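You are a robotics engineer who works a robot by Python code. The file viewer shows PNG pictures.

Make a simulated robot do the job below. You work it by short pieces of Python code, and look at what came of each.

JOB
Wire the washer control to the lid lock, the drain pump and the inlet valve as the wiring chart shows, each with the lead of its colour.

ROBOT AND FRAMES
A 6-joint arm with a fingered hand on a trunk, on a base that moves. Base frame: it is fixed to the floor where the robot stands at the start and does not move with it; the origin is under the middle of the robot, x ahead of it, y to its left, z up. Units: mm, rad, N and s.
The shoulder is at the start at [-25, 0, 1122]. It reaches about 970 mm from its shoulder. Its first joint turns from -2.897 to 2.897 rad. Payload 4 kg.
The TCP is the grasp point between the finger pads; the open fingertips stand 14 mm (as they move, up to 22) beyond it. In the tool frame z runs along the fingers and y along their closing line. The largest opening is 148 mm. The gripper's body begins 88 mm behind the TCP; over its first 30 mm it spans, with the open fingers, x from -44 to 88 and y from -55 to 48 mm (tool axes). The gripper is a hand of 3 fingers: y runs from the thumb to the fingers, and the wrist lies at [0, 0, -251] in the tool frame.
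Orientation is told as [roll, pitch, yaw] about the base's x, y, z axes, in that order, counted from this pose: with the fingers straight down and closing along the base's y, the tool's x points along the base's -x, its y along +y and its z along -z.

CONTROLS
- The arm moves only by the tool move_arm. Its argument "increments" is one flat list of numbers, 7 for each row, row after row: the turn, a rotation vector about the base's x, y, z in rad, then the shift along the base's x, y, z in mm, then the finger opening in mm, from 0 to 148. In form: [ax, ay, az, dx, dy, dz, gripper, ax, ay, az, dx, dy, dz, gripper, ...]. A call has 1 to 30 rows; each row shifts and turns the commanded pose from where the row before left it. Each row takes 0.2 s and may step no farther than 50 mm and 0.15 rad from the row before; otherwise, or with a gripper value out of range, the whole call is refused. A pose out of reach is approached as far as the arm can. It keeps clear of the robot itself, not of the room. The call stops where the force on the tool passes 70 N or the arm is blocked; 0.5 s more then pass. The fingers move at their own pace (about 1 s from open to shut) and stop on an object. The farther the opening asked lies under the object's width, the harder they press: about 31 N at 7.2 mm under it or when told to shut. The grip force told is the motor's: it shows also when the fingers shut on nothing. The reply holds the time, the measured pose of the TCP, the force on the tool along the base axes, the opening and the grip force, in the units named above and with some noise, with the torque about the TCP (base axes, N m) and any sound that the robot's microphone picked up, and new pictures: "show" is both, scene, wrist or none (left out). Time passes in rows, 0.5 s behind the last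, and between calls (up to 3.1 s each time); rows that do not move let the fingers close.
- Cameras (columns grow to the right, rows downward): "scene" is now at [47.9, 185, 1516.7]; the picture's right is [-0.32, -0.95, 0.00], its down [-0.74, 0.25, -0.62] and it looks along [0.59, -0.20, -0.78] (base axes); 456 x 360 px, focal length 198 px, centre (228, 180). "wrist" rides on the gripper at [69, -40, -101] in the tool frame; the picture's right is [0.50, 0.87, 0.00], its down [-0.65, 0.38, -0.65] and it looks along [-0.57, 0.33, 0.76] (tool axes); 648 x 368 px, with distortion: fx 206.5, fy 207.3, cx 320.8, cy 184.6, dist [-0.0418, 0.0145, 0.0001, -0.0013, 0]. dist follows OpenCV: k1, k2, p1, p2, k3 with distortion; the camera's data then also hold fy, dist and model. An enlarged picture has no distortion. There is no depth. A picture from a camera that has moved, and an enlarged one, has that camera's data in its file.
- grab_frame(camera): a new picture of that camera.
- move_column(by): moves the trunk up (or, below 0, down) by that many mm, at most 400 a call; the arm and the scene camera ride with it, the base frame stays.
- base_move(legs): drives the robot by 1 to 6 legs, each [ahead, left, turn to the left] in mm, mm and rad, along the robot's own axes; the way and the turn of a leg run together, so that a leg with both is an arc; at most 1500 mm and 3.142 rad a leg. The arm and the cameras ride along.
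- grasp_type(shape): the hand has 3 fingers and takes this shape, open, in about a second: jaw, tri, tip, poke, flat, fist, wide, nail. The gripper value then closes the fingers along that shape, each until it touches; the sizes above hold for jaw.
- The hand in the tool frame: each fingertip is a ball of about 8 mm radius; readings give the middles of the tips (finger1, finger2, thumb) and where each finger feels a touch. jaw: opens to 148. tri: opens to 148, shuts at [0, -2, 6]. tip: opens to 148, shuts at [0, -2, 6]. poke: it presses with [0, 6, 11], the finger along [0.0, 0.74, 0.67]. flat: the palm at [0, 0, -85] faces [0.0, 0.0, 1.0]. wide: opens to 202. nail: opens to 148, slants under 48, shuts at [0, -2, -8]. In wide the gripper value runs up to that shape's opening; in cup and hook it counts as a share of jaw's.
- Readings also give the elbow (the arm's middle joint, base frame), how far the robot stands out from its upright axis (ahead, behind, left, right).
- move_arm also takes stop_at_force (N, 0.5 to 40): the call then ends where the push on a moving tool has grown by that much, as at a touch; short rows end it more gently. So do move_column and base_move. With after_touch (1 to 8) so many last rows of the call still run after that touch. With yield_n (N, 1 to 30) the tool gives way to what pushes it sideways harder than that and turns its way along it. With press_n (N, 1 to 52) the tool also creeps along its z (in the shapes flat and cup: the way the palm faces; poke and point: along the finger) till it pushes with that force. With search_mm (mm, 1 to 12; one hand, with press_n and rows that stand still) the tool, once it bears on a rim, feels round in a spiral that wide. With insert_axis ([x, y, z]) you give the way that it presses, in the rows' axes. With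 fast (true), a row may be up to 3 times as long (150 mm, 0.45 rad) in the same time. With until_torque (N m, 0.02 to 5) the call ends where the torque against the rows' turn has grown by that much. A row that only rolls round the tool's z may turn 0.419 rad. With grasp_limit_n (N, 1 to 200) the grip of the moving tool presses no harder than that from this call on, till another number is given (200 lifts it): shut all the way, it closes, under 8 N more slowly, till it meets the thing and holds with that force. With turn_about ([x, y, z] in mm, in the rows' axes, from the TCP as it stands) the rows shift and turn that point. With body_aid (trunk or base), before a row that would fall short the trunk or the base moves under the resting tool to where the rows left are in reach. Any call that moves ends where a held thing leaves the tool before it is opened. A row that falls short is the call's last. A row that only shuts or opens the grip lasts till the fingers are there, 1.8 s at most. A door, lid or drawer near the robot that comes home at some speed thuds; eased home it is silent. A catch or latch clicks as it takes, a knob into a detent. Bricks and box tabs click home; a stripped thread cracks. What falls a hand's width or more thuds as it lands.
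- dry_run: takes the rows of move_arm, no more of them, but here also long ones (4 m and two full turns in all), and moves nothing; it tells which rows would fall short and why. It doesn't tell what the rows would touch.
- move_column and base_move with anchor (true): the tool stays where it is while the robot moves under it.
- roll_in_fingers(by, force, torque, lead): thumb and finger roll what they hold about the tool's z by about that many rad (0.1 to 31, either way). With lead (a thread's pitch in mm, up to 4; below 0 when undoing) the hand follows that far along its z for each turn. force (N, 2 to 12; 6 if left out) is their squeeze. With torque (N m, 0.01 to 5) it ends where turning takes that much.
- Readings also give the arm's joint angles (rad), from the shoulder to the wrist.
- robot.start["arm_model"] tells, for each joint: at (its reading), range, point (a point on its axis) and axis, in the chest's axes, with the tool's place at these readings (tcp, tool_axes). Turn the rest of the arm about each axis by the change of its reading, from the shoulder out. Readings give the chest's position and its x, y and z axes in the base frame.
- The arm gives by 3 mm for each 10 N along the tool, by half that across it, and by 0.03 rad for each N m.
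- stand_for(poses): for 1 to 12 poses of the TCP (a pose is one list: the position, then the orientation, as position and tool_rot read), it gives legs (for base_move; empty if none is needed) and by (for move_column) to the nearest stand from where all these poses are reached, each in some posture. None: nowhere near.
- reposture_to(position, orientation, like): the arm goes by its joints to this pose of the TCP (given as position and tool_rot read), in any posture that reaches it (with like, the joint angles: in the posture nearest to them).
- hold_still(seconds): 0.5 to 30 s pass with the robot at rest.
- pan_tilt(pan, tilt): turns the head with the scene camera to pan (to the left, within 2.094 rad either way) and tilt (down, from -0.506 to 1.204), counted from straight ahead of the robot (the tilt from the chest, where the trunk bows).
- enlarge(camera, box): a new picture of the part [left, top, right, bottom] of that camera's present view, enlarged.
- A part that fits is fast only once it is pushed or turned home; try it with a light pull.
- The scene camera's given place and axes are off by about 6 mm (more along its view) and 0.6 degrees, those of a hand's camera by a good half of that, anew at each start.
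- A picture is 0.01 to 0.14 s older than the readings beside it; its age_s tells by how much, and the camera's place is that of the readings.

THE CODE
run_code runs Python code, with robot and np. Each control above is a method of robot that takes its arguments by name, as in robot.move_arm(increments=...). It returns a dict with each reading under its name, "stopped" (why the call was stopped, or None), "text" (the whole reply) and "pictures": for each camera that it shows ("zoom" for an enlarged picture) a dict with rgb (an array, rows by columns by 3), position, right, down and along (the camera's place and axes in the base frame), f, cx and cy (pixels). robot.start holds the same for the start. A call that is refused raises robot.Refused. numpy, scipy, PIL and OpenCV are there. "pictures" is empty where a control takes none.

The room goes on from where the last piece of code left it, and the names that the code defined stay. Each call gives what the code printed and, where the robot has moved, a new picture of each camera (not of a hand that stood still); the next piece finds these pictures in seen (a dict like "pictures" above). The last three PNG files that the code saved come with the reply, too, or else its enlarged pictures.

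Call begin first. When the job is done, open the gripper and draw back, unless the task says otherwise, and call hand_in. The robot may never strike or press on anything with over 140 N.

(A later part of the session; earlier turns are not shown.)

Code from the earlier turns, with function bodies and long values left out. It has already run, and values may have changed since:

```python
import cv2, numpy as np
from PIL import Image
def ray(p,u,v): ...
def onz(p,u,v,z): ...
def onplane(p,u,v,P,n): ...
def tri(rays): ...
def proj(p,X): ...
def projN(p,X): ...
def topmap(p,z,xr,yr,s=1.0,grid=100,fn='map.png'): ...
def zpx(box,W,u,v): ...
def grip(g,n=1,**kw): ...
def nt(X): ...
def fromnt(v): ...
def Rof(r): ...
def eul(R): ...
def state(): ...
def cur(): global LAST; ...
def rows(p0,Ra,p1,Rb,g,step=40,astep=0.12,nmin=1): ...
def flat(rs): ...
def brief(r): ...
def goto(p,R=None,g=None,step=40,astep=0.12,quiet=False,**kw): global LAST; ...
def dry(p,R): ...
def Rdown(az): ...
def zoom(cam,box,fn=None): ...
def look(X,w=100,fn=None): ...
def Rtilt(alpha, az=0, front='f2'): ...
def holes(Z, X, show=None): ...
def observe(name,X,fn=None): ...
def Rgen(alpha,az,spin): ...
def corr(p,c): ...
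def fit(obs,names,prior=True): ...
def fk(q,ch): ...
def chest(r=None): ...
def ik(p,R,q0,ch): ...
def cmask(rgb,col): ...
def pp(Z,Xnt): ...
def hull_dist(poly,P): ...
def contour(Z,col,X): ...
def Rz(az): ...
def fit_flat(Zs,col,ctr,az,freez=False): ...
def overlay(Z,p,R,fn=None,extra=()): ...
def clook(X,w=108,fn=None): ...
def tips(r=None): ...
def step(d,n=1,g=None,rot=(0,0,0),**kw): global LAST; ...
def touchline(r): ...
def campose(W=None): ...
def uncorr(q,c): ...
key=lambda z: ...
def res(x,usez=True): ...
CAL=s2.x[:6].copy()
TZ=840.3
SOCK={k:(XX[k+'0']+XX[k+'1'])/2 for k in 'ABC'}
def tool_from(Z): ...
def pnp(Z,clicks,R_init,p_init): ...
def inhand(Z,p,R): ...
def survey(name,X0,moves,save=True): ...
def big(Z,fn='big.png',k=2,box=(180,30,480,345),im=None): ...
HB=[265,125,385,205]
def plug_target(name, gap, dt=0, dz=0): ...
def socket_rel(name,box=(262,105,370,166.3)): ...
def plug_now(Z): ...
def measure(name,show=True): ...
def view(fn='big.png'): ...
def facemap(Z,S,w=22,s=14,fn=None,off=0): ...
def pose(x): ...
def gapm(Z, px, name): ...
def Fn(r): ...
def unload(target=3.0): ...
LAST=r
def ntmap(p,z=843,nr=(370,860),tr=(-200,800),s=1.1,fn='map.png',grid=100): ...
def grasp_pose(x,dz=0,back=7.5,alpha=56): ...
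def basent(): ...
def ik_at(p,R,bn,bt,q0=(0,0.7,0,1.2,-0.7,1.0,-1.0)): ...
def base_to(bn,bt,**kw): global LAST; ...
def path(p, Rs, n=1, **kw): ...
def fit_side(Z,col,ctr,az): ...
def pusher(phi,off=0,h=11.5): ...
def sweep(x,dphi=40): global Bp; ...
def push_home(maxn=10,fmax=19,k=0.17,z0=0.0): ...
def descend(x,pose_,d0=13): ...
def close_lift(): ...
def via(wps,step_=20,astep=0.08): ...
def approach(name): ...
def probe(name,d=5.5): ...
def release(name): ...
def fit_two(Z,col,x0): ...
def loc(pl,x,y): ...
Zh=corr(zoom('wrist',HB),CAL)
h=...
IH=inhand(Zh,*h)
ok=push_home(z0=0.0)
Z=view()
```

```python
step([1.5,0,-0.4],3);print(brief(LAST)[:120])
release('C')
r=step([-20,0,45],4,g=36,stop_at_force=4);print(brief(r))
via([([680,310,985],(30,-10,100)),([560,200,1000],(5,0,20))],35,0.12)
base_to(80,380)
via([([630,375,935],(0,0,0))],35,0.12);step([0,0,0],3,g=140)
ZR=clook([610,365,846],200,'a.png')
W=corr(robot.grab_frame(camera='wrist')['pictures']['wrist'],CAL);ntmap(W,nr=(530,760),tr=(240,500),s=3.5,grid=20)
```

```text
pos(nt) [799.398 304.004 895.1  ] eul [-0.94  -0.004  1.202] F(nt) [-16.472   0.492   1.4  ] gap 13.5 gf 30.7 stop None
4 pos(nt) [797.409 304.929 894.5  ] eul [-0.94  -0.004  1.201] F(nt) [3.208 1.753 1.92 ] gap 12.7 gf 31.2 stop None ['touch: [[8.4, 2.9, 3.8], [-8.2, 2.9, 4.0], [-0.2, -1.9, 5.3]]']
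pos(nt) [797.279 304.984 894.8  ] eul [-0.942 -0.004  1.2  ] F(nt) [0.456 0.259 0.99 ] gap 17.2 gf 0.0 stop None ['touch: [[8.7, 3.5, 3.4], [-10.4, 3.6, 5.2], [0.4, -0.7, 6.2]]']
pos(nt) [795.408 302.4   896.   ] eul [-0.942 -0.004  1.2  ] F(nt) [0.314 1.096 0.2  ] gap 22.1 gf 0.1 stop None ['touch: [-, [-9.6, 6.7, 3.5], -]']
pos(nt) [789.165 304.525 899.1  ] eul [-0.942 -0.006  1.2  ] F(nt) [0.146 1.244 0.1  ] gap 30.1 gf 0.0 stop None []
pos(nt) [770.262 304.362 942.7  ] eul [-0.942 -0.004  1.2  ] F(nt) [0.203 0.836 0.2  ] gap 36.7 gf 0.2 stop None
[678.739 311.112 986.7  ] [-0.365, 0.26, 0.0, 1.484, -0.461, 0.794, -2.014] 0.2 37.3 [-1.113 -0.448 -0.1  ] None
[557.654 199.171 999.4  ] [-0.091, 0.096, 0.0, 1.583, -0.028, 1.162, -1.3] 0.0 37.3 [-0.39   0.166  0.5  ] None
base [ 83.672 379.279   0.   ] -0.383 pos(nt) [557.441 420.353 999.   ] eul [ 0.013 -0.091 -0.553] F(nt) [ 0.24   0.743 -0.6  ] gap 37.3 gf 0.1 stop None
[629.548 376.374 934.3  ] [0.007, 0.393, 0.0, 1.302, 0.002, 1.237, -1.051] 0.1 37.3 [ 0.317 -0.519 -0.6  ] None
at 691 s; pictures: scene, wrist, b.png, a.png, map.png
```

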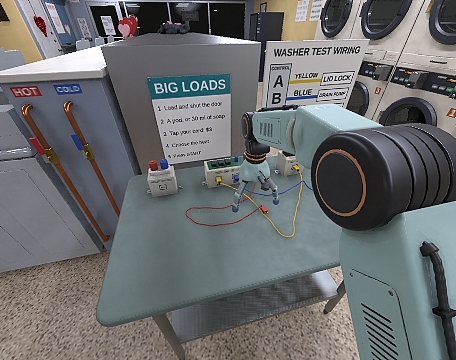

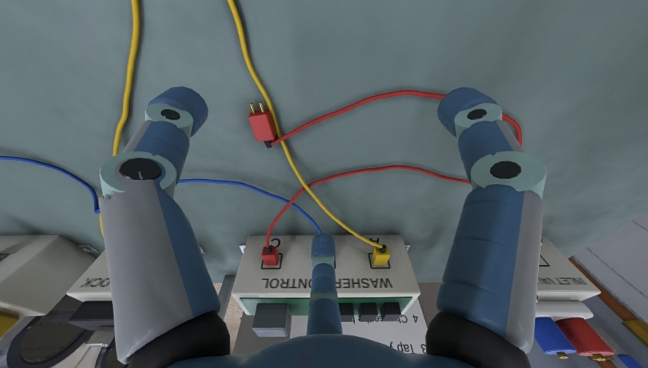

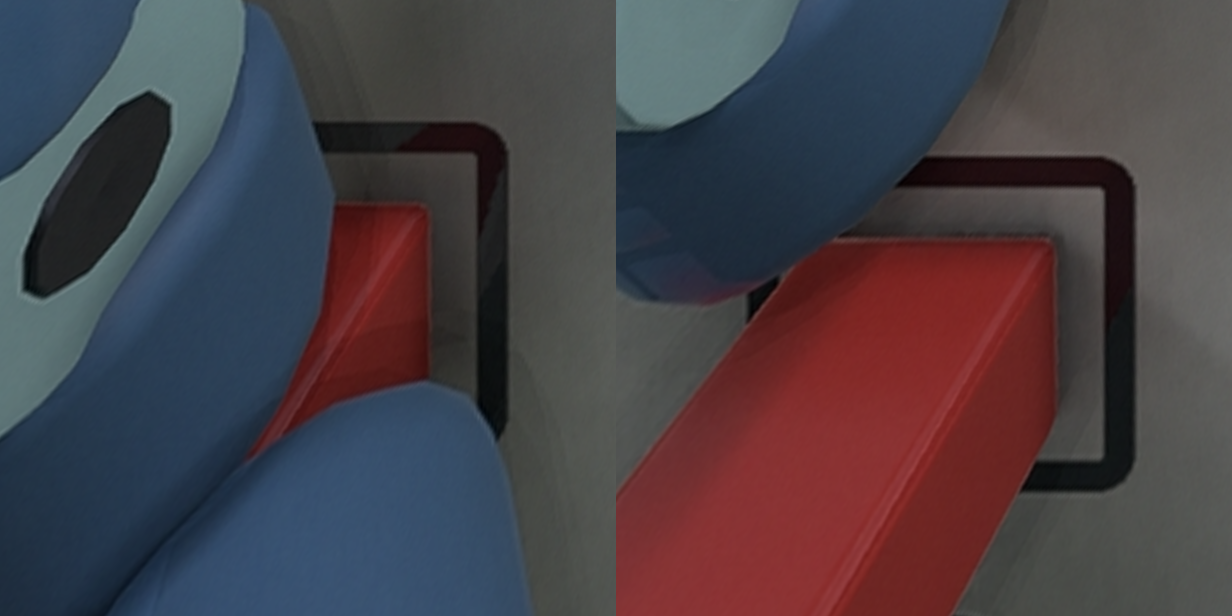

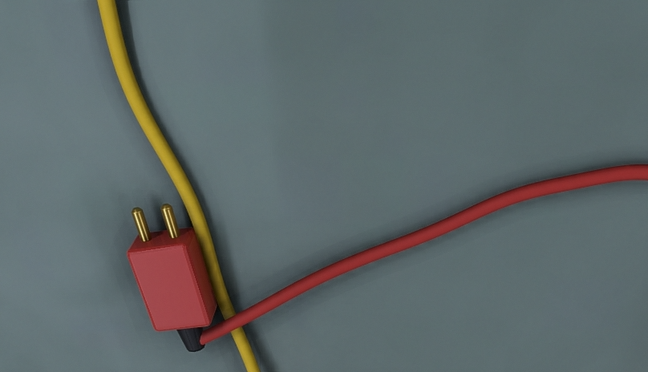

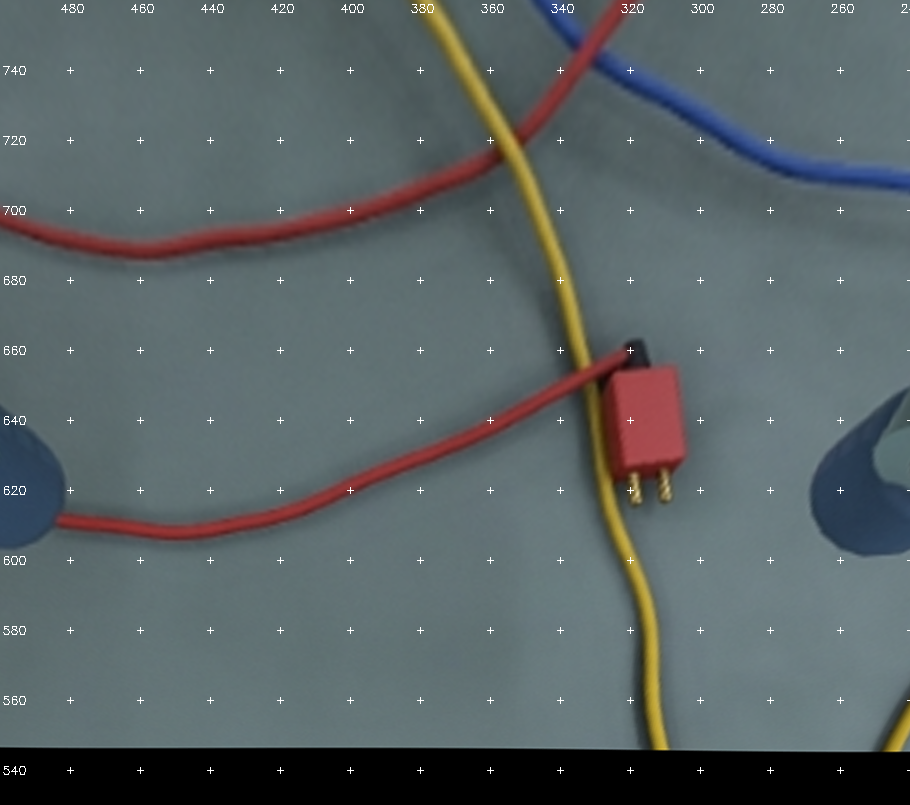

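```python
ZR=clook([635,316,846],120);r2=fit_flat([ZR],'r',[635,316],-175);overlay(ZR,*r2[1],'a.png')
R2=r2[1][1];G=120;F1=np.array([0.866*68,34,6]);R=Rgen(8,-90,60)
ball=np.r_[loc(r2,-2,-22),TZ+14.5];print(ball)
p=ball-nt(R@F1)
path(p+[0,0,30],[R],g=G)
goto(p+[0,0,8],R,step=8)
r=step([0,0,-8],8,stop_at_force=2);print(tips(),r['stopped'],r.get('touch'))
Z=clook(ball,190);overlay(Z,*r2[1],'b.png')
```

```text
plug centre [ 637.206  318.02  -173.957    0.   ] rms 0.6884027288226438
[624.398 338.787 854.8  ]
pos(nt) [624.194 271.725 899.1  ] eul [-0.072 -0.114 -1.419] F(nt) [-0.297  0.204  0.7  ] gap 119.2 gf 0.0 stop None
joints [0.14, 0.426, 0.0, 1.358, -0.115, 1.143, -0.62]
pos(nt) [623.768 270.908 880.1  ] eul [-0.072 -0.127 -1.427] F(nt) [ 0.39  -0.166  0.7  ] gap 119.2 gf 0.0 stop None
[[626.148 336.6   855.568]
 [683.972 237.048 870.569]
 [566.077 236.892 870.447]] None None
at 697 s; pictures: scene, wrist, a.png, b.png
```

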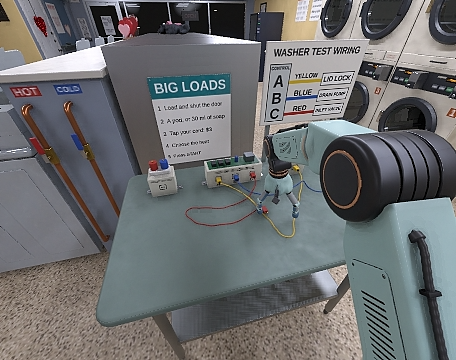

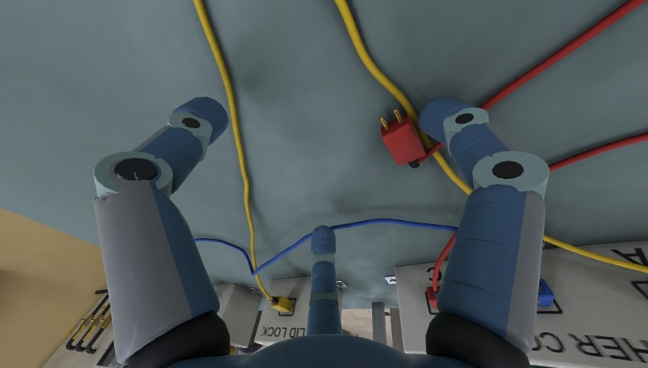

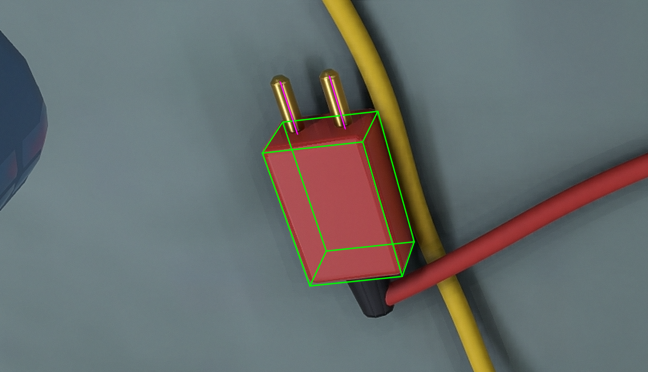

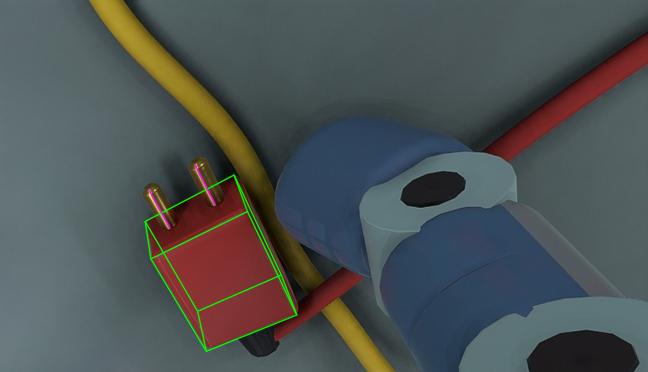

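```python
ims=[]
for d in ([0,-12,-0.5],[1,-11,0],[4,-10,-1.5]):
    r=step(d,6,stop_at_force=3);print(tips()[0],r['stopped'],r.get('touch'))
    ims.append(clook(tips()[0]+[6,-10,-6],200)['rgb'][:,100:560])
Image.fromarray(np.hstack(ims)).save('a.png')
```

```text
[624.496 325.697 855.968] None None
[624.94  315.745 854.168] None None
[629.155 305.26  853.068] None None
at 702 s; pictures: scene, wrist, a.png
```

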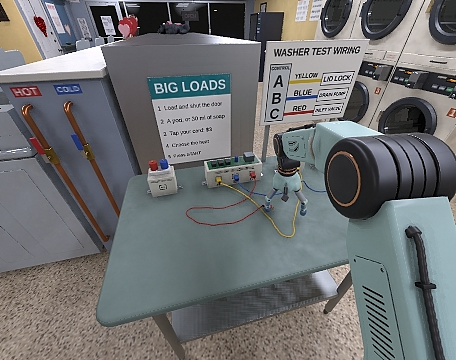

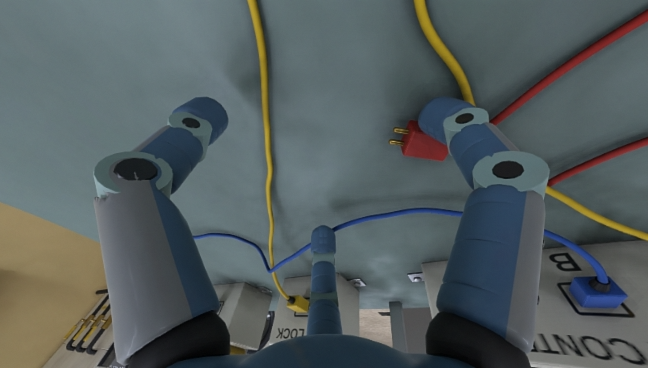

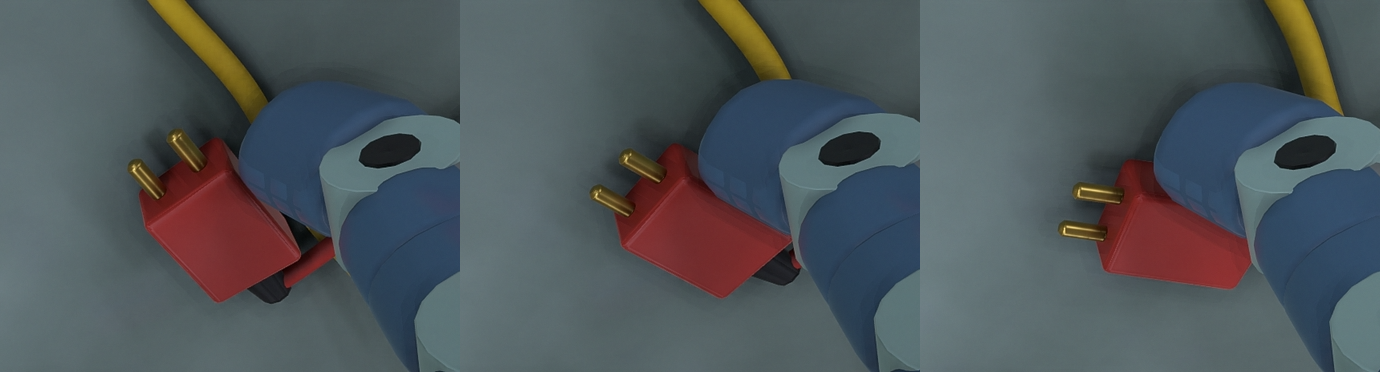

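```python
ims=[]
for d in ([7,-10,-1.5],[9,-9,0],[10,-6,0]):
    r=step(d,6,stop_at_force=3);print(tips()[0],r['stopped'],r.get('touch'))
    ims.append(clook(tips()[0]+[10,-5,-6],200)['rgb'][:,100:560])
Image.fromarray(np.hstack(ims)).save('b.png')
step([-5,0,3],2);step([0,0,35],3)
goto([670,310,930],Rgen(0,0,0),g=140)
ZR=clook([665,295,846],150);r2=fit_flat([ZR],'r',[670,290],-90);overlay(ZR,*r2[1],'a.png')
W=corr(robot.grab_frame(camera='wrist')['pictures']['wrist'],CAL);ntmap(W,nr=(580,790),tr=(190,440),s=3.5,grid=20)
```

```text
[636.6   294.781 852.168] None None
[646.254 285.513 851.768] None None
[655.528 280.942 852.568] None None
pos(nt) [670.42  310.894 928.7  ] eul [-0.004  0.003 -0.905] F(nt) [ 0.075 -0.186  0.1  ] gap 139.0 gf 0.0 stop None
plug centre [668.585 292.578 -60.814   0.   ] rms 0.5717758858640903
at 710 s; pictures: scene, wrist, b.png, a.png, map.png
```

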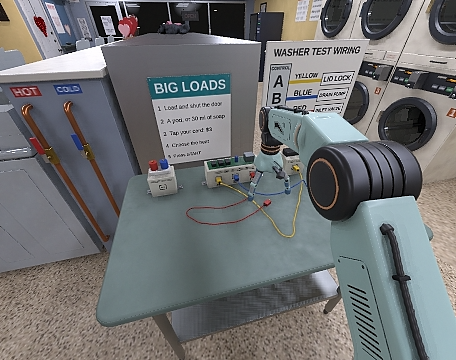

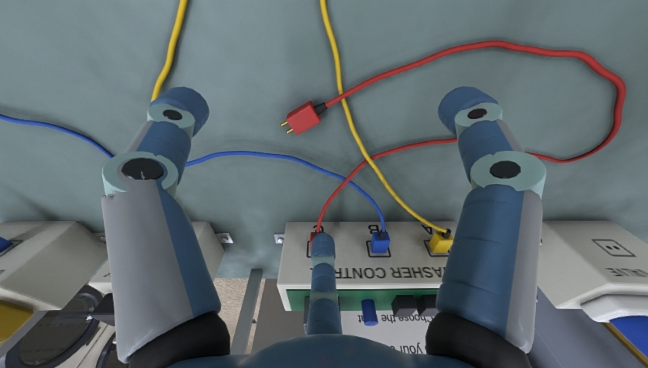

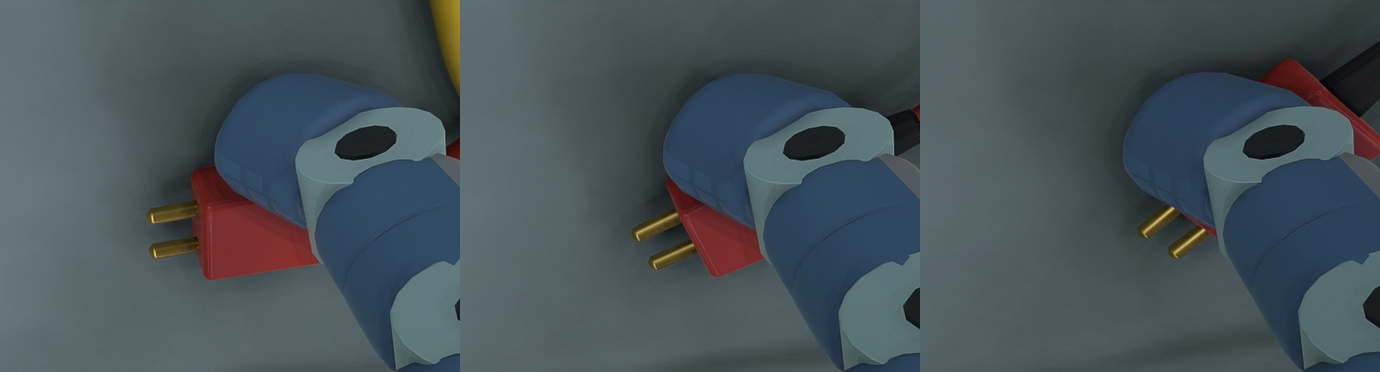

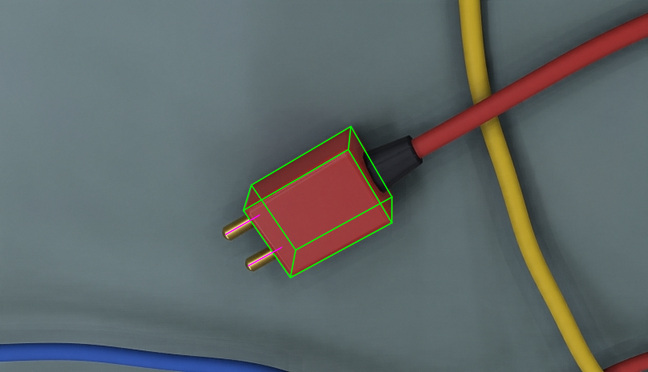

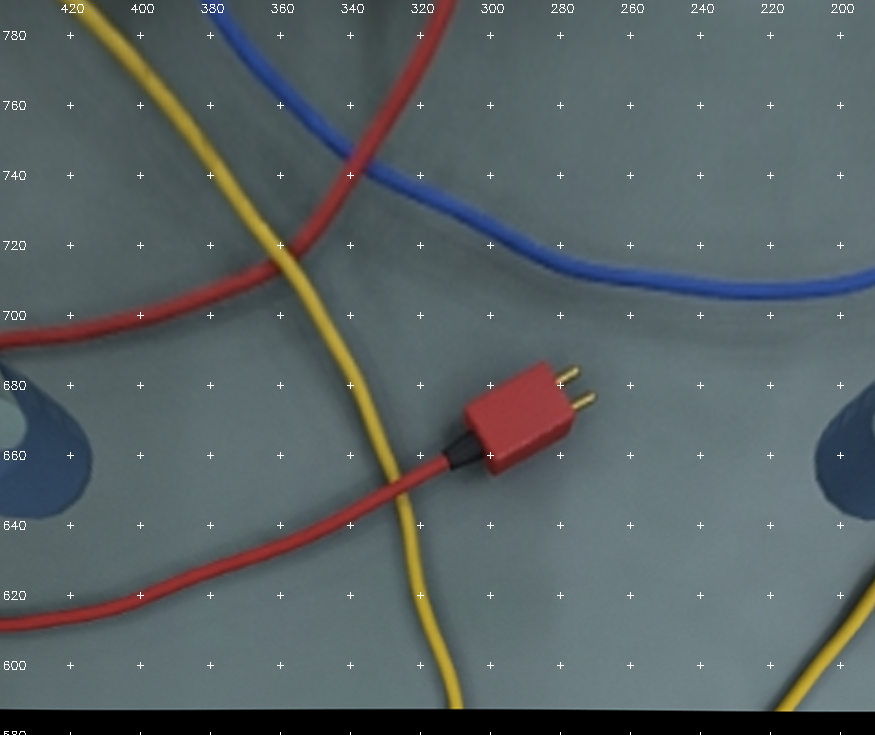

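```python
p,R=grasp_pose(r2[0],alpha=47,back=7.0)
step([-15,0,25],2,g=32)
path(p+[0,0,65],[Rgen(22,-35,60),R])
goto(p+[0,0,13],R,step=10,stop_at_force=3)
Z=clook([*r2[0][:2],847],150);overlay(Z,*r2[1],'a.png');print(p,nt(campose()[0]),tips())
```

```text
pos(nt) [665.653 297.014 926.4  ] eul [-0.82  -0.001  0.126] F(nt) [ 0.224 -0.557  0.   ] gap 31.9 gf 0.0 stop None
joints [-0.155, 0.36, 0.0, 1.634, -1.073, 0.932, -1.255]
pos(nt) [666.6   297.072 874.2  ] eul [-0.82  -0.003  0.124] F(nt) [0.277 0.65  0.1  ] gap 31.9 gf 0.0 stop None
[666.357 296.566 860.806] [665.977 295.443 871.864] [[646.797 290.593 861.125]
 [683.084 310.728 861.674]
 [677.008 279.249 887.227]]
at 720 s; pictures: scene, wrist, a.png
```

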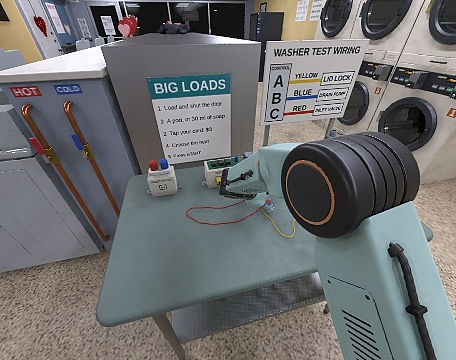

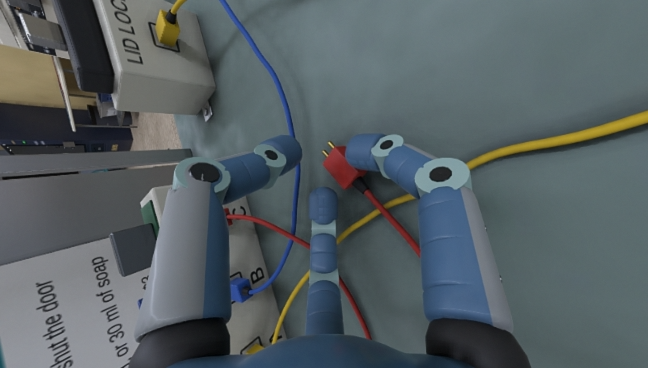

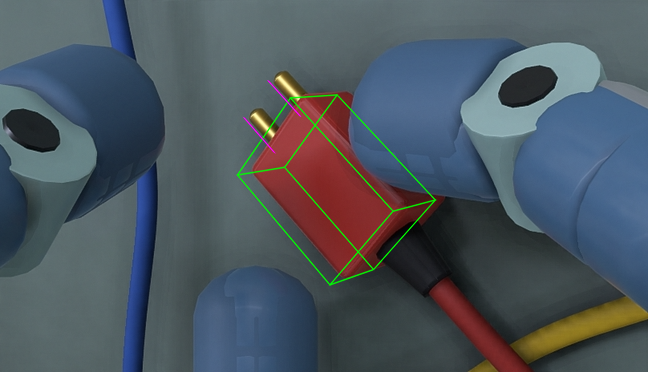

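```python
descend(*r2,d0=13)
if not LAST['stopped']:
    r=step([0,0,-3],6,stop_at_force=2);print(brief(r)[:125],r.get('touch'))
if nt(np.array(LAST['position']))[2]<862:
    Zh=close_lift()
```

```text
pos(nt) [666.582 296.849 868.6  ] eul [-0.82  -0.001  0.124] F(nt) [-0.353  0.074 -0.4  ] gap 26.0 gf 0.2 stop None None [857.601 857.004]
pos(nt) [665.858 296.773 863.9  ] eul [-0.819 -0.002  0.126] F(nt) [-0.13   0.055 -0.1  ] gap 26.0 gf 0.1 stop None None [852.885 852.325]
pos(nt) [665.858 296.773 859.7  ] eul [-0.818 -0.002  0.125] F(nt) [-0.37  -0.688  0.2  ] gap 26.7 gf 0.0 stop stopped in row [[17.1, 15.1, 12.5], None, None] [848.688 848.127]
  0.125] F(nt) [0.137 0.088 0.07 ] gap 18.9 gf 7.7 stop None [[8.8, 2.6, 3.8], [-8.8, 3.7, 4.4], [0.3, -2.8, 4.5]]
125] F(nt) [-0.128 -0.191  0.   ] gap 18.8 gf 31.6 stop None [[9.7, 2.7, 4.2], [-9.5, 3.4, 3.3], [0.9, -2.1, 5.3]]
pos(nt) [666.208 298.315 887.1  ] eul [-0.82  -0.004  0.125] F(nt) [-0.798 -0.428 -1.2  ] gap 18.4 gf 30.9 stop None [[14.0, 3.0, 3.8], [-12.6, 3.5, 4.1], [0.7, -3.9, -1.4]] [[8.7, 2.4, 4.1], [-9.6, 2.2, 4.1], [0.3, 0.0, 4.3]]
at 730 s; pictures: scene, wrist, a.png, big.png
```

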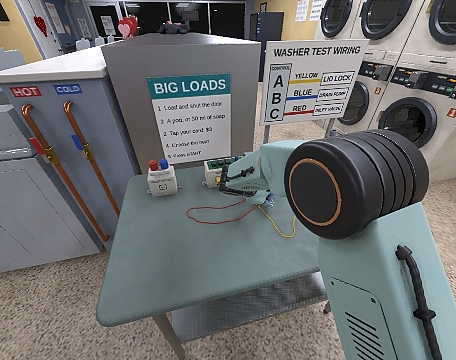

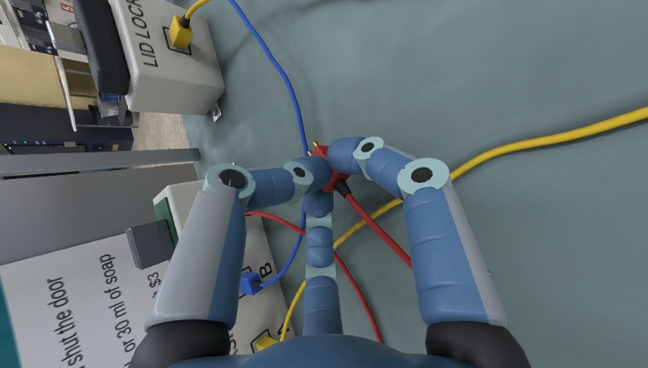

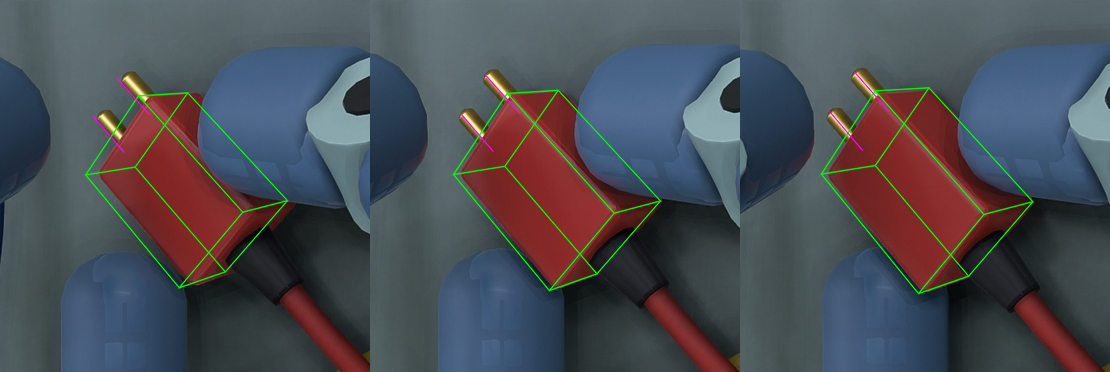

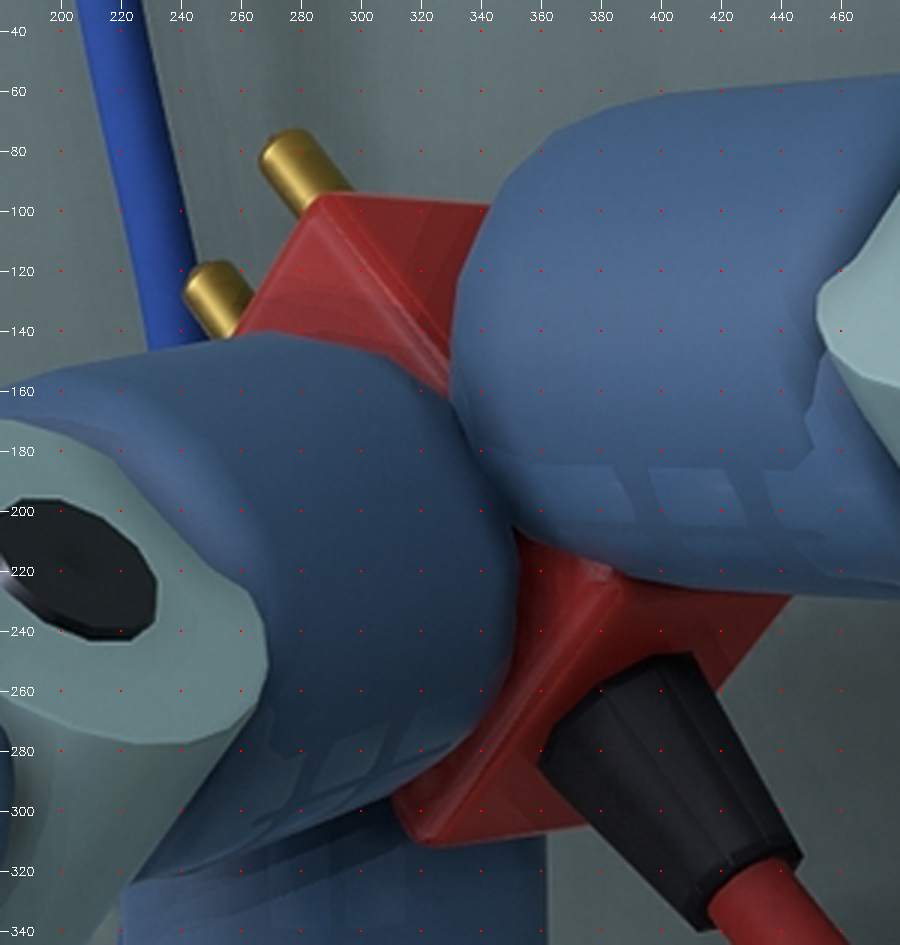

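```python
via([([645,320,945],(45,-58,120)),([570,420,960],(42,-50,120)),([510,540,960],(40,-35,120)),([520,660,955],(40,-20,120))])
r=robot.pan_tilt(pan=0.0,tilt=0.65)
```

```text
[644.857 317.646 944.1  ] [-0.19, 0.279, 0.0, 1.7, -1.035, 0.929, -1.309] 31.2 17.4 [-0.224  0.557 -0.6  ] None
[569.825 420.913 958.9  ] [-0.426, 0.11, 0.0, 1.902, -1.007, 0.983, -1.251] 31.2 16.6 [0.798 0.428 0.5  ] None
[510.328 540.231 959.9  ] [-0.723, 0.059, 0.0, 2.002, -1.025, 1.016, -1.211] 31.0 16.8 [-0.686 -0.707  0.   ] None
[517.959 659.052 956.2  ] [-0.876, 0.195, 0.0, 1.85, -1.051, 0.974, -1.312] 31.6 16.8 [-0.019  0.316 -0.3  ] None
at 742 s; pictures: scene, wrist
```

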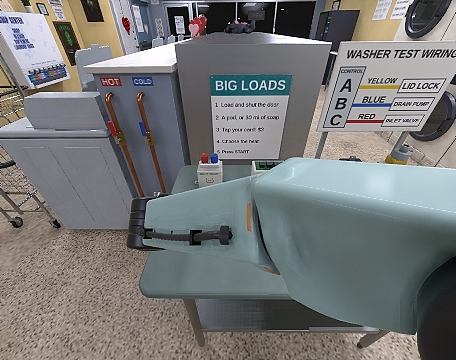

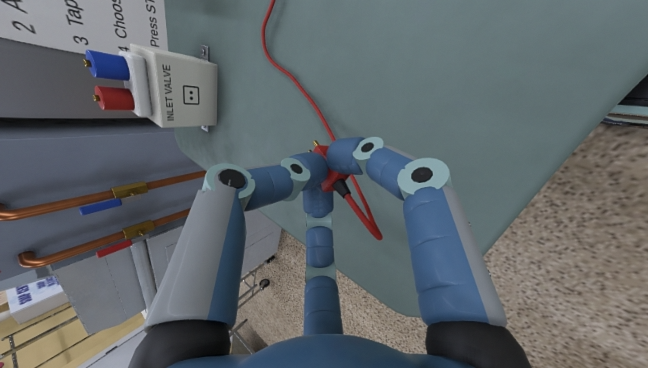

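```python
W=corr(seen['wrist'],CAL);X=nt(onz(W,191,95,885));print(X)
via([([620,675,945],(46,-8,120)),([715,X[1]-5,920],(54,0,120))])
W=corr(robot.grab_frame(camera='wrist')['pictures']['wrist'],CAL)
X=np.array([820,X[1],885.])
HI,ZI=survey('I',X,[[15,-12,-5],[10,22,-5],[8,-5,-10]],save=False)
Hs=np.array([[nt(onz(Z_,*a,885.0)) for a in h_] for Z_,h_ in ZI]);SOCK['I']=Hs.mean((0,1));print(SOCK['I'],(Hs[:,1]-Hs[:,0]).mean(0))
Zh=corr(zoom('wrist',HB),CAL);big(Zh)
```

```text
[822.466 678.605 885.   ]
[620.269 675.068 945.3  ] [-0.73, 0.318, 0.0, 1.714, -1.22, 0.737, -1.45] 31.7 16.8 [ 0.28  -0.965 -0.5  ] None
[716.333 672.838 919.2  ] [-0.593, 0.475, 0.0, 1.58, -1.541, 0.539, -1.34] 31.3 16.6 [-0.037  0.093 -0.3  ] None
0 [715.867 673.728 920.2  ] [array([818.171, 675.1  , 885.   ]), array([818.247, 683.486, 885.   ])]
1 [732.19  662.615 915.7  ] [array([819.04 , 675.242, 885.   ]), array([819.094, 683.658, 885.   ])]
2 [741.216 683.595 909.3  ] [array([819.576, 674.658, 885.   ]), array([819.6  , 683.045, 885.   ])]
3 [749.73  678.503 900.3  ] [array([818.298, 675.501, 885.   ]), array([818.377, 683.863, 885.   ])]
[(array([817.39 , 674.465, 886.161]), array([0.5, 0.2, 0.8, 0.5])), (array([817.293, 682.685, 886.29 ]), array([0.5, 0.2, 0.8, 0.5]))]
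[818.8   679.319 885.   ] [0.058 8.388 0.   ]
at 752 s; pictures: scene, wrist, big.png
```

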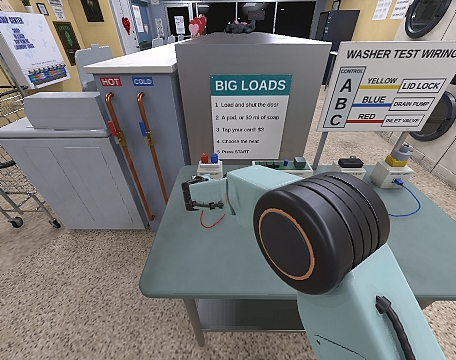

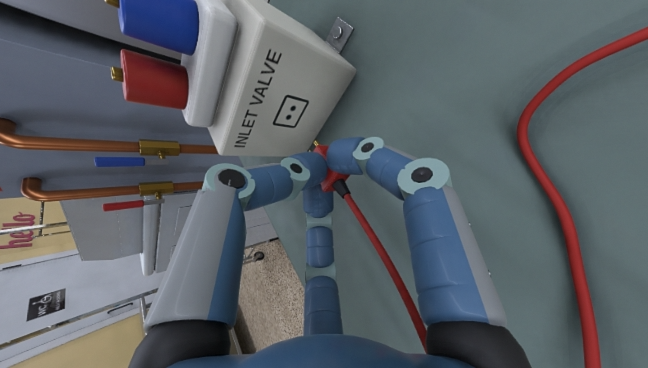

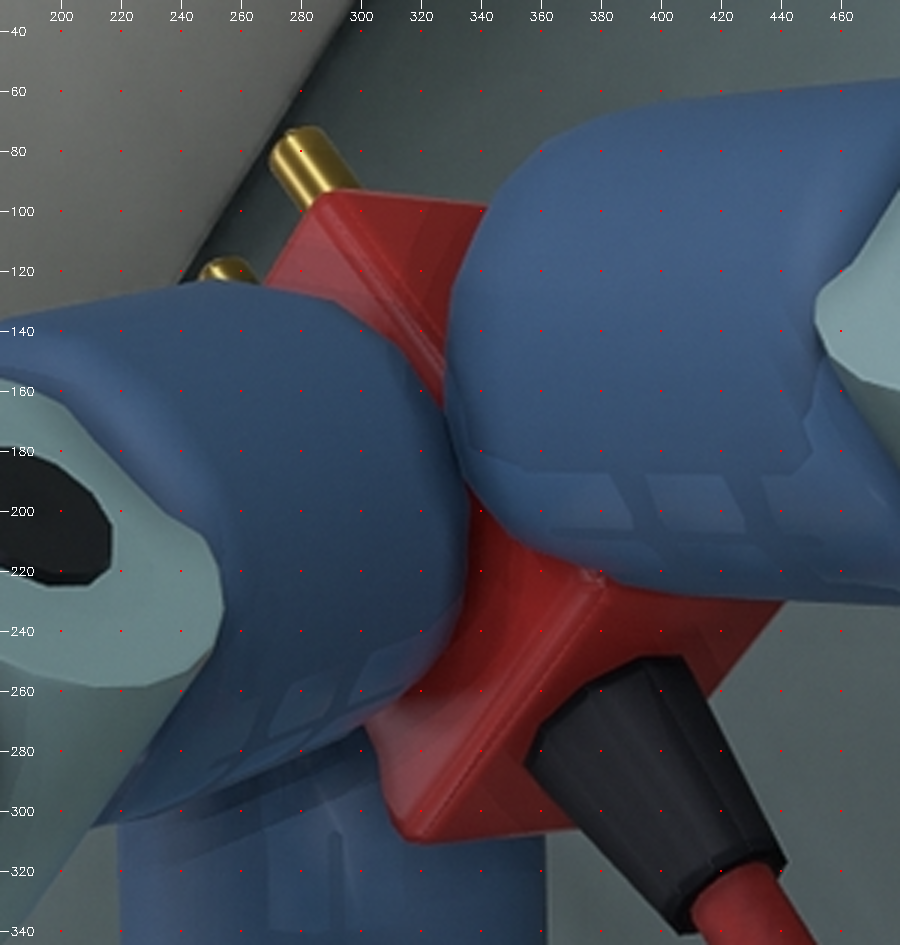

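```python
h=pnp(Zh,{'pr':(277,78),'pl':(251,122),'ftr':(287,92),'rtl':(314,313),'rtr':(384,226),'boot':(424,329)},Rz(0),np.array([770,679,888.]))
IH=inhand(Zh,*h);print(IH[0])
BIAS=np.array([0,0.7,0.2])
o=approach('I')
```

```text
face [768.794 679.671 889.562] ypr [ 0.029  2.46  -0.383] res [-0.1  0.6 -0.3 -0.9  0.5  0.3  0.4  0.2 -0.6 -0.6  0.1  0.5]
[-0.388 -3.378 21.127]
pos(nt) [779.996 679.893 893.6  ] eul [-0.98  -0.001  1.178] F(nt) [ 0.465 -0.352  0.6  ] gap 16.6 gf 30.7 stop None
socket [819.152 679.562 884.732] tips [809.272 679.709 883.334] offset [ 9.881 -0.078  1.398] [-0.333  0.109  0.07 ]
socket [818.882 679.729 885.425] tips [812.534 680.783 885.478] offset [ 6.355 -1.009 -0.053] [-0.29   0.135  0.057]
socket [818.165 679.259 884.716] tips [815.779 679.34  884.785] offset [ 2.387 -0.065 -0.069] [-0.314  0.071  0.145]
pos(nt) [788.185 679.628 895.1  ] eul [-0.98  -0.002  1.178] F(nt) [-0.26   0.111  0.2  ] gap 16.6 gf 31.0 stop None [-0.534, 0.661, 0.0, 1.321, -1.518, 0.499, -1.407]
at 755 s; pictures: scene, wrist, big.png
```

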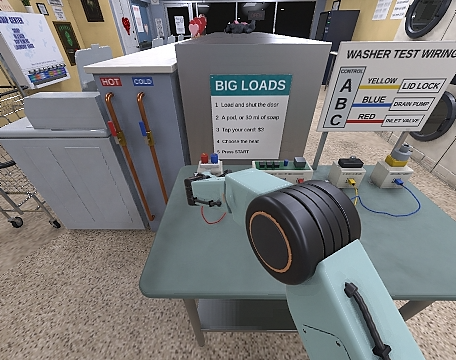

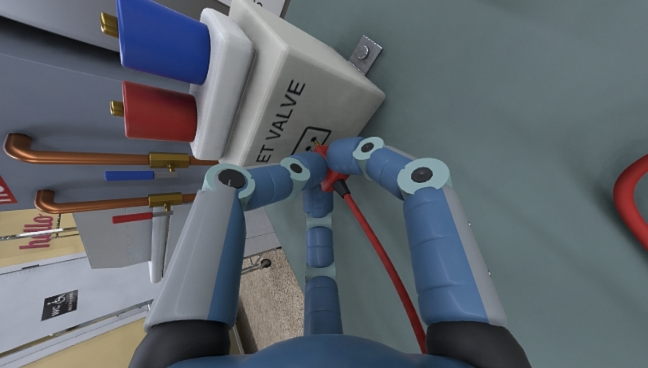

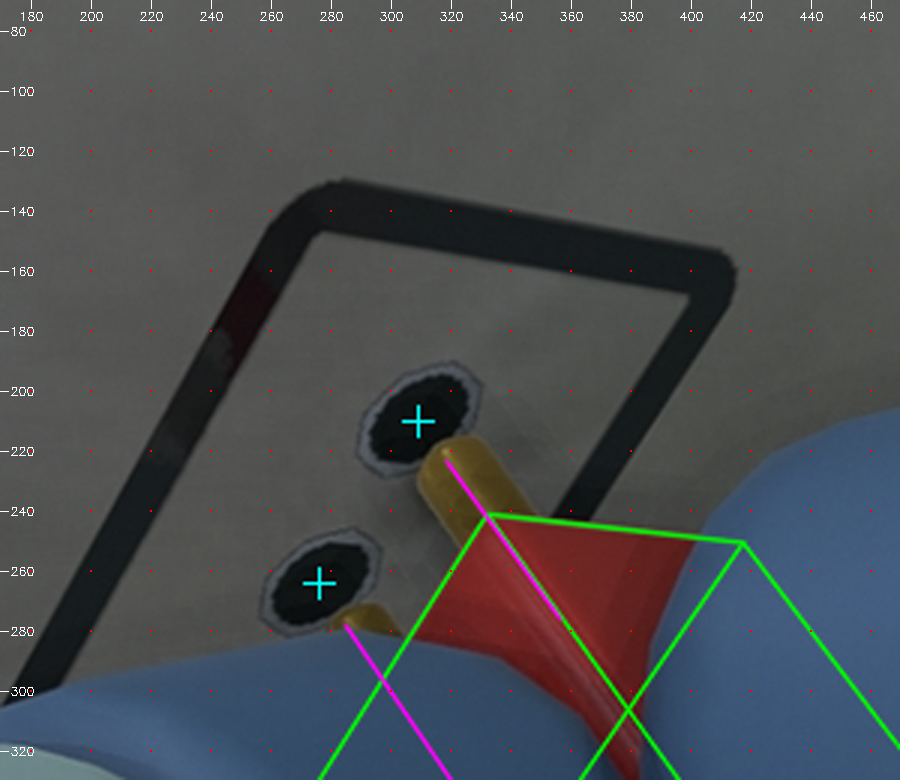

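```python
step([0,0.5,0.2]);probe('I')
```

```text
pos(nt) [792.826 680.416 895.2  ] eul [-0.98  -0.002  1.18 ] F(nt) [-1.319  0.332 -1.2  ] gap 16.0 gf 30.7 stop None
at 758 s; pictures: scene, wrist, b.png
```

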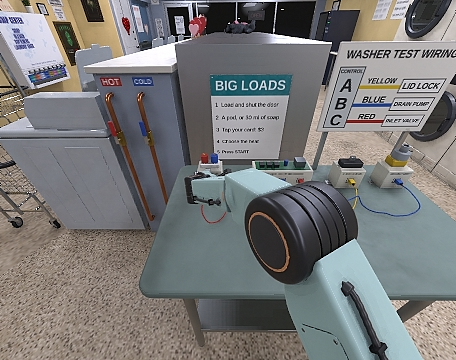

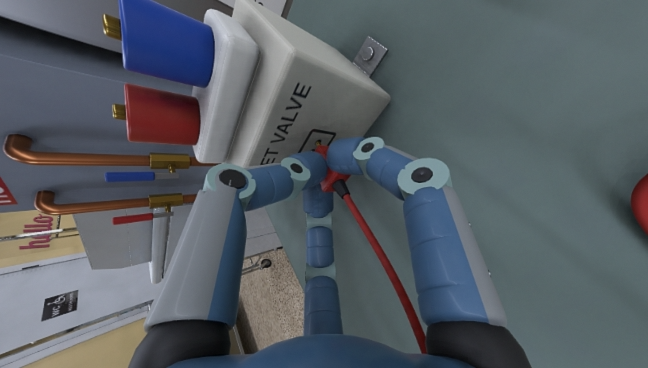

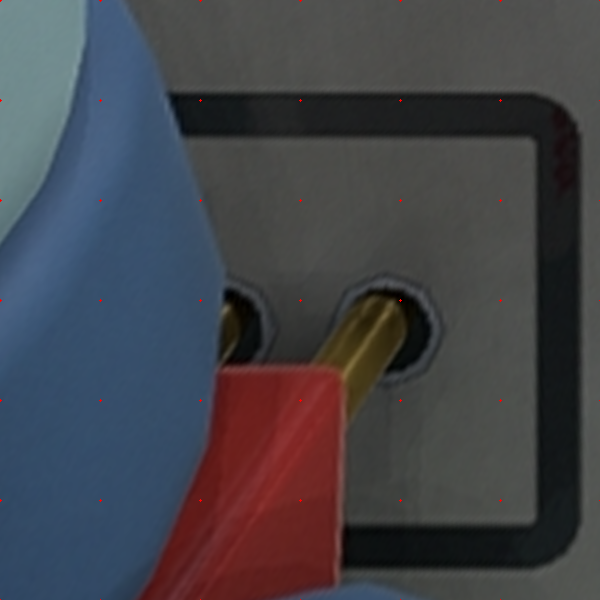

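```python
step([0,-0.3,-0.2]);ok=push_home(z0=0.0);print(ok,LAST.get('touch'))
Z=view();facemap(Z,SOCK['I'],fn='b.png')
```

```text
pos(nt) [793.626 679.767 894.4  ] eul [-0.98  -0.002  1.18 ] F(nt) [-5.422  0.084  0.8  ] gap 16.3 gf 30.6 stop None []
pos(nt) [796.15  680.459 895.   ] eul [-0.98  -0.001  1.182] F(nt) [-5.701 -0.028  0.6  ] gap 16.3 gf 30.5 stop None []
pos(nt) [795.928 680.477 895.3  ] eul [-0.978  0.     1.181] F(nt) [-9.172 -0.777  0.8  ] gap 17.6 gf 30.8 stop None []
pos(nt) [797.006 679.402 893.7  ] eul [-0.978  0.     1.181] F(nt) [-11.958  -0.281   2.8  ] gap 17.7 gf 30.5 stop None []
pos(nt) [798.36  680.593 894.   ] eul [-0.979 -0.002  1.181] F(nt) [-8.841  1.08   2.5  ] gap 17.7 gf 31.5 stop None ['heard: snap']
pos(nt) [801.797 679.819 894.3  ] eul [-0.979 -0.002  1.181] F(nt) [-11.088   1.039   1.   ] gap 17.7 gf 31.0 stop None []
True [[9.7, 3.6, 4.7], [-9.3, 4.1, 5.1], [-0.6, -1.0, 4.2]]
at 762 s; pictures: scene, wrist, big.png, b.png
```

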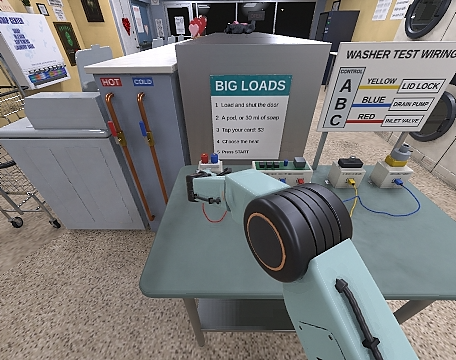

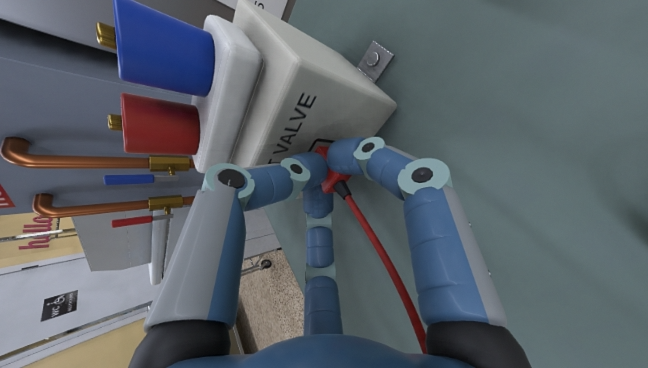

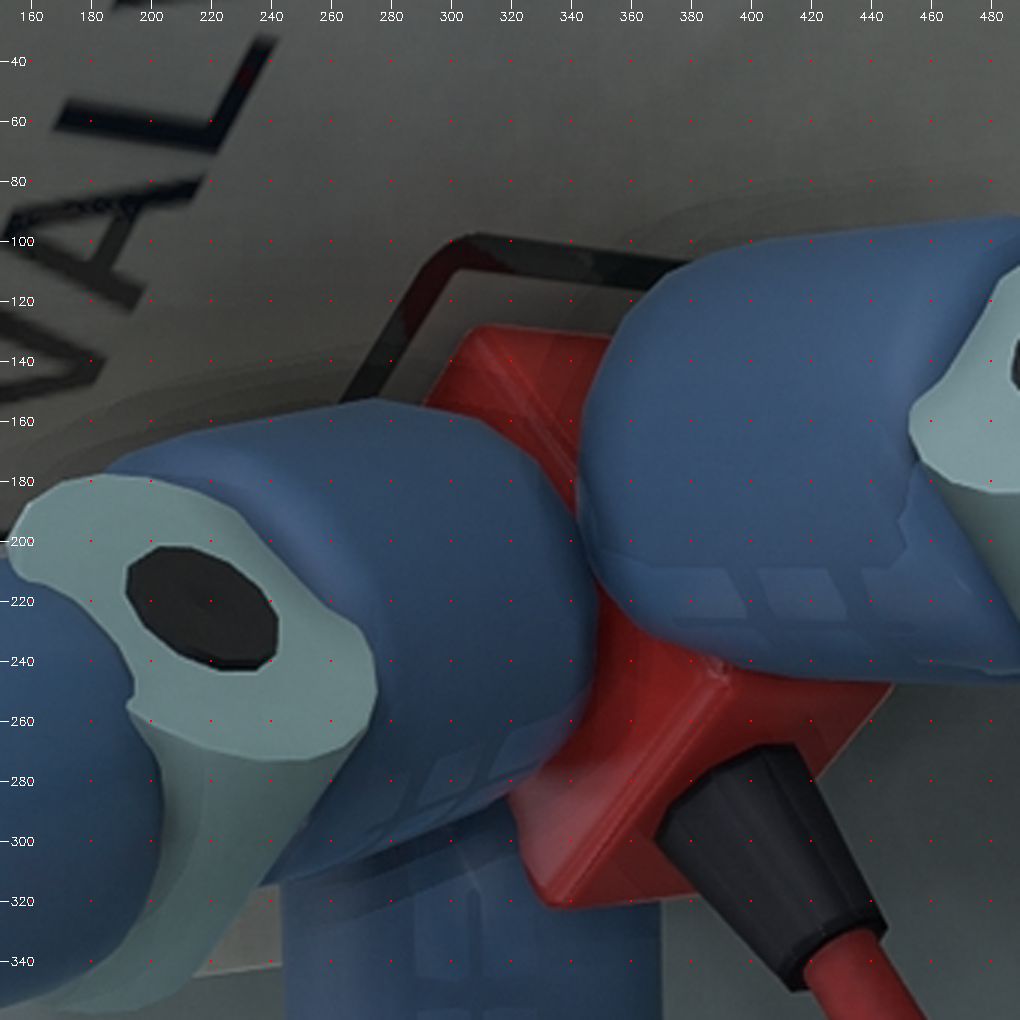

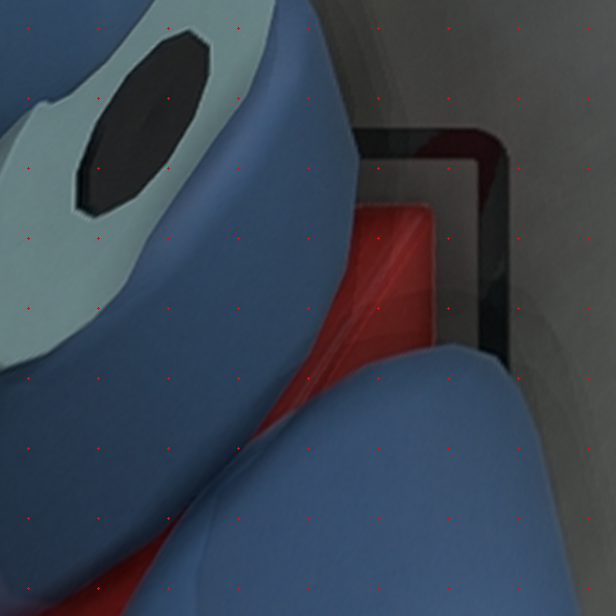

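```python
step([1.5,0,-0.4],3);print(brief(LAST)[:120])
unload(3.0);Z=view('a.png');a=facemap(Z,SOCK['I'])
step([1,0,0.7],2)
r=step([0,0,0],3,g=20);print(brief(r),touchline(r))
if r['gripper_force']<2:
    r=step([-3,0,1],3,g=23,stop_at_force=6);print(brief(r),touchline(r))
    r=step([-7,0,3],3,g=30,stop_at_force=6);print(brief(r),touchline(r))
    Z=view('a.png');b=facemap(Z,SOCK['I']);Image.fromarray(np.hstack([a,b])).save('b.png')
    r=step([-20,0,45],4,g=36,stop_at_force=4);print(brief(r))
```

```text
pos(nt) [802.019 679.8   894.4  ] eul [-0.979  0.     1.181] F(nt) [-15.394  -0.045   2.5  ] gap 16.3 gf 30.6 stop None
3 pos(nt) [800.999 679.39  893.5  ] eul [-0.981 -0.002  1.18 ] F(nt) [2.299 1.064 2.4  ] gap 16.9 gf 30.8 stop None ['touch: [[9.4, 2.7, 4.1], [-9.5, 3.4, 3.7], [0.7, -2.4, 5.7]]']
pos(nt) [801.313 680.486 893.7  ] eul [-0.979 -0.002  1.18 ] F(nt) [-1.66  -0.322  1.03 ] gap 20.0 gf 0.0 stop None ['touch: [[9.5, 3.9, 3.1], [-9.0, 4.2, 4.5], [-0.2, -2.2, 5.9]]']
pos(nt) [798.881 679.832 894.1  ] eul [-0.979  0.     1.18 ] F(nt) [ 1.114 -0.091  0.2  ] gap 22.2 gf 0.0 stop None ['touch: [[9.2, 5.7, 4.5], [-9.4, 4.9, 4.2], -]']
pos(nt) [789.967 680.021 897.4  ] eul [-0.979  0.     1.18 ] F(nt) [ 0.318 -1.058  0.2  ] gap 30.4 gf 0.1 stop None []
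pos(nt) [771.417 679.785 940.4  ] eul [-0.98  -0.001  1.18 ] F(nt) [-0.706  0.147 -0.9  ] gap 35.9 gf 0.1 stop None
at 773 s; pictures: scene, wrist, a.png, b.png
```

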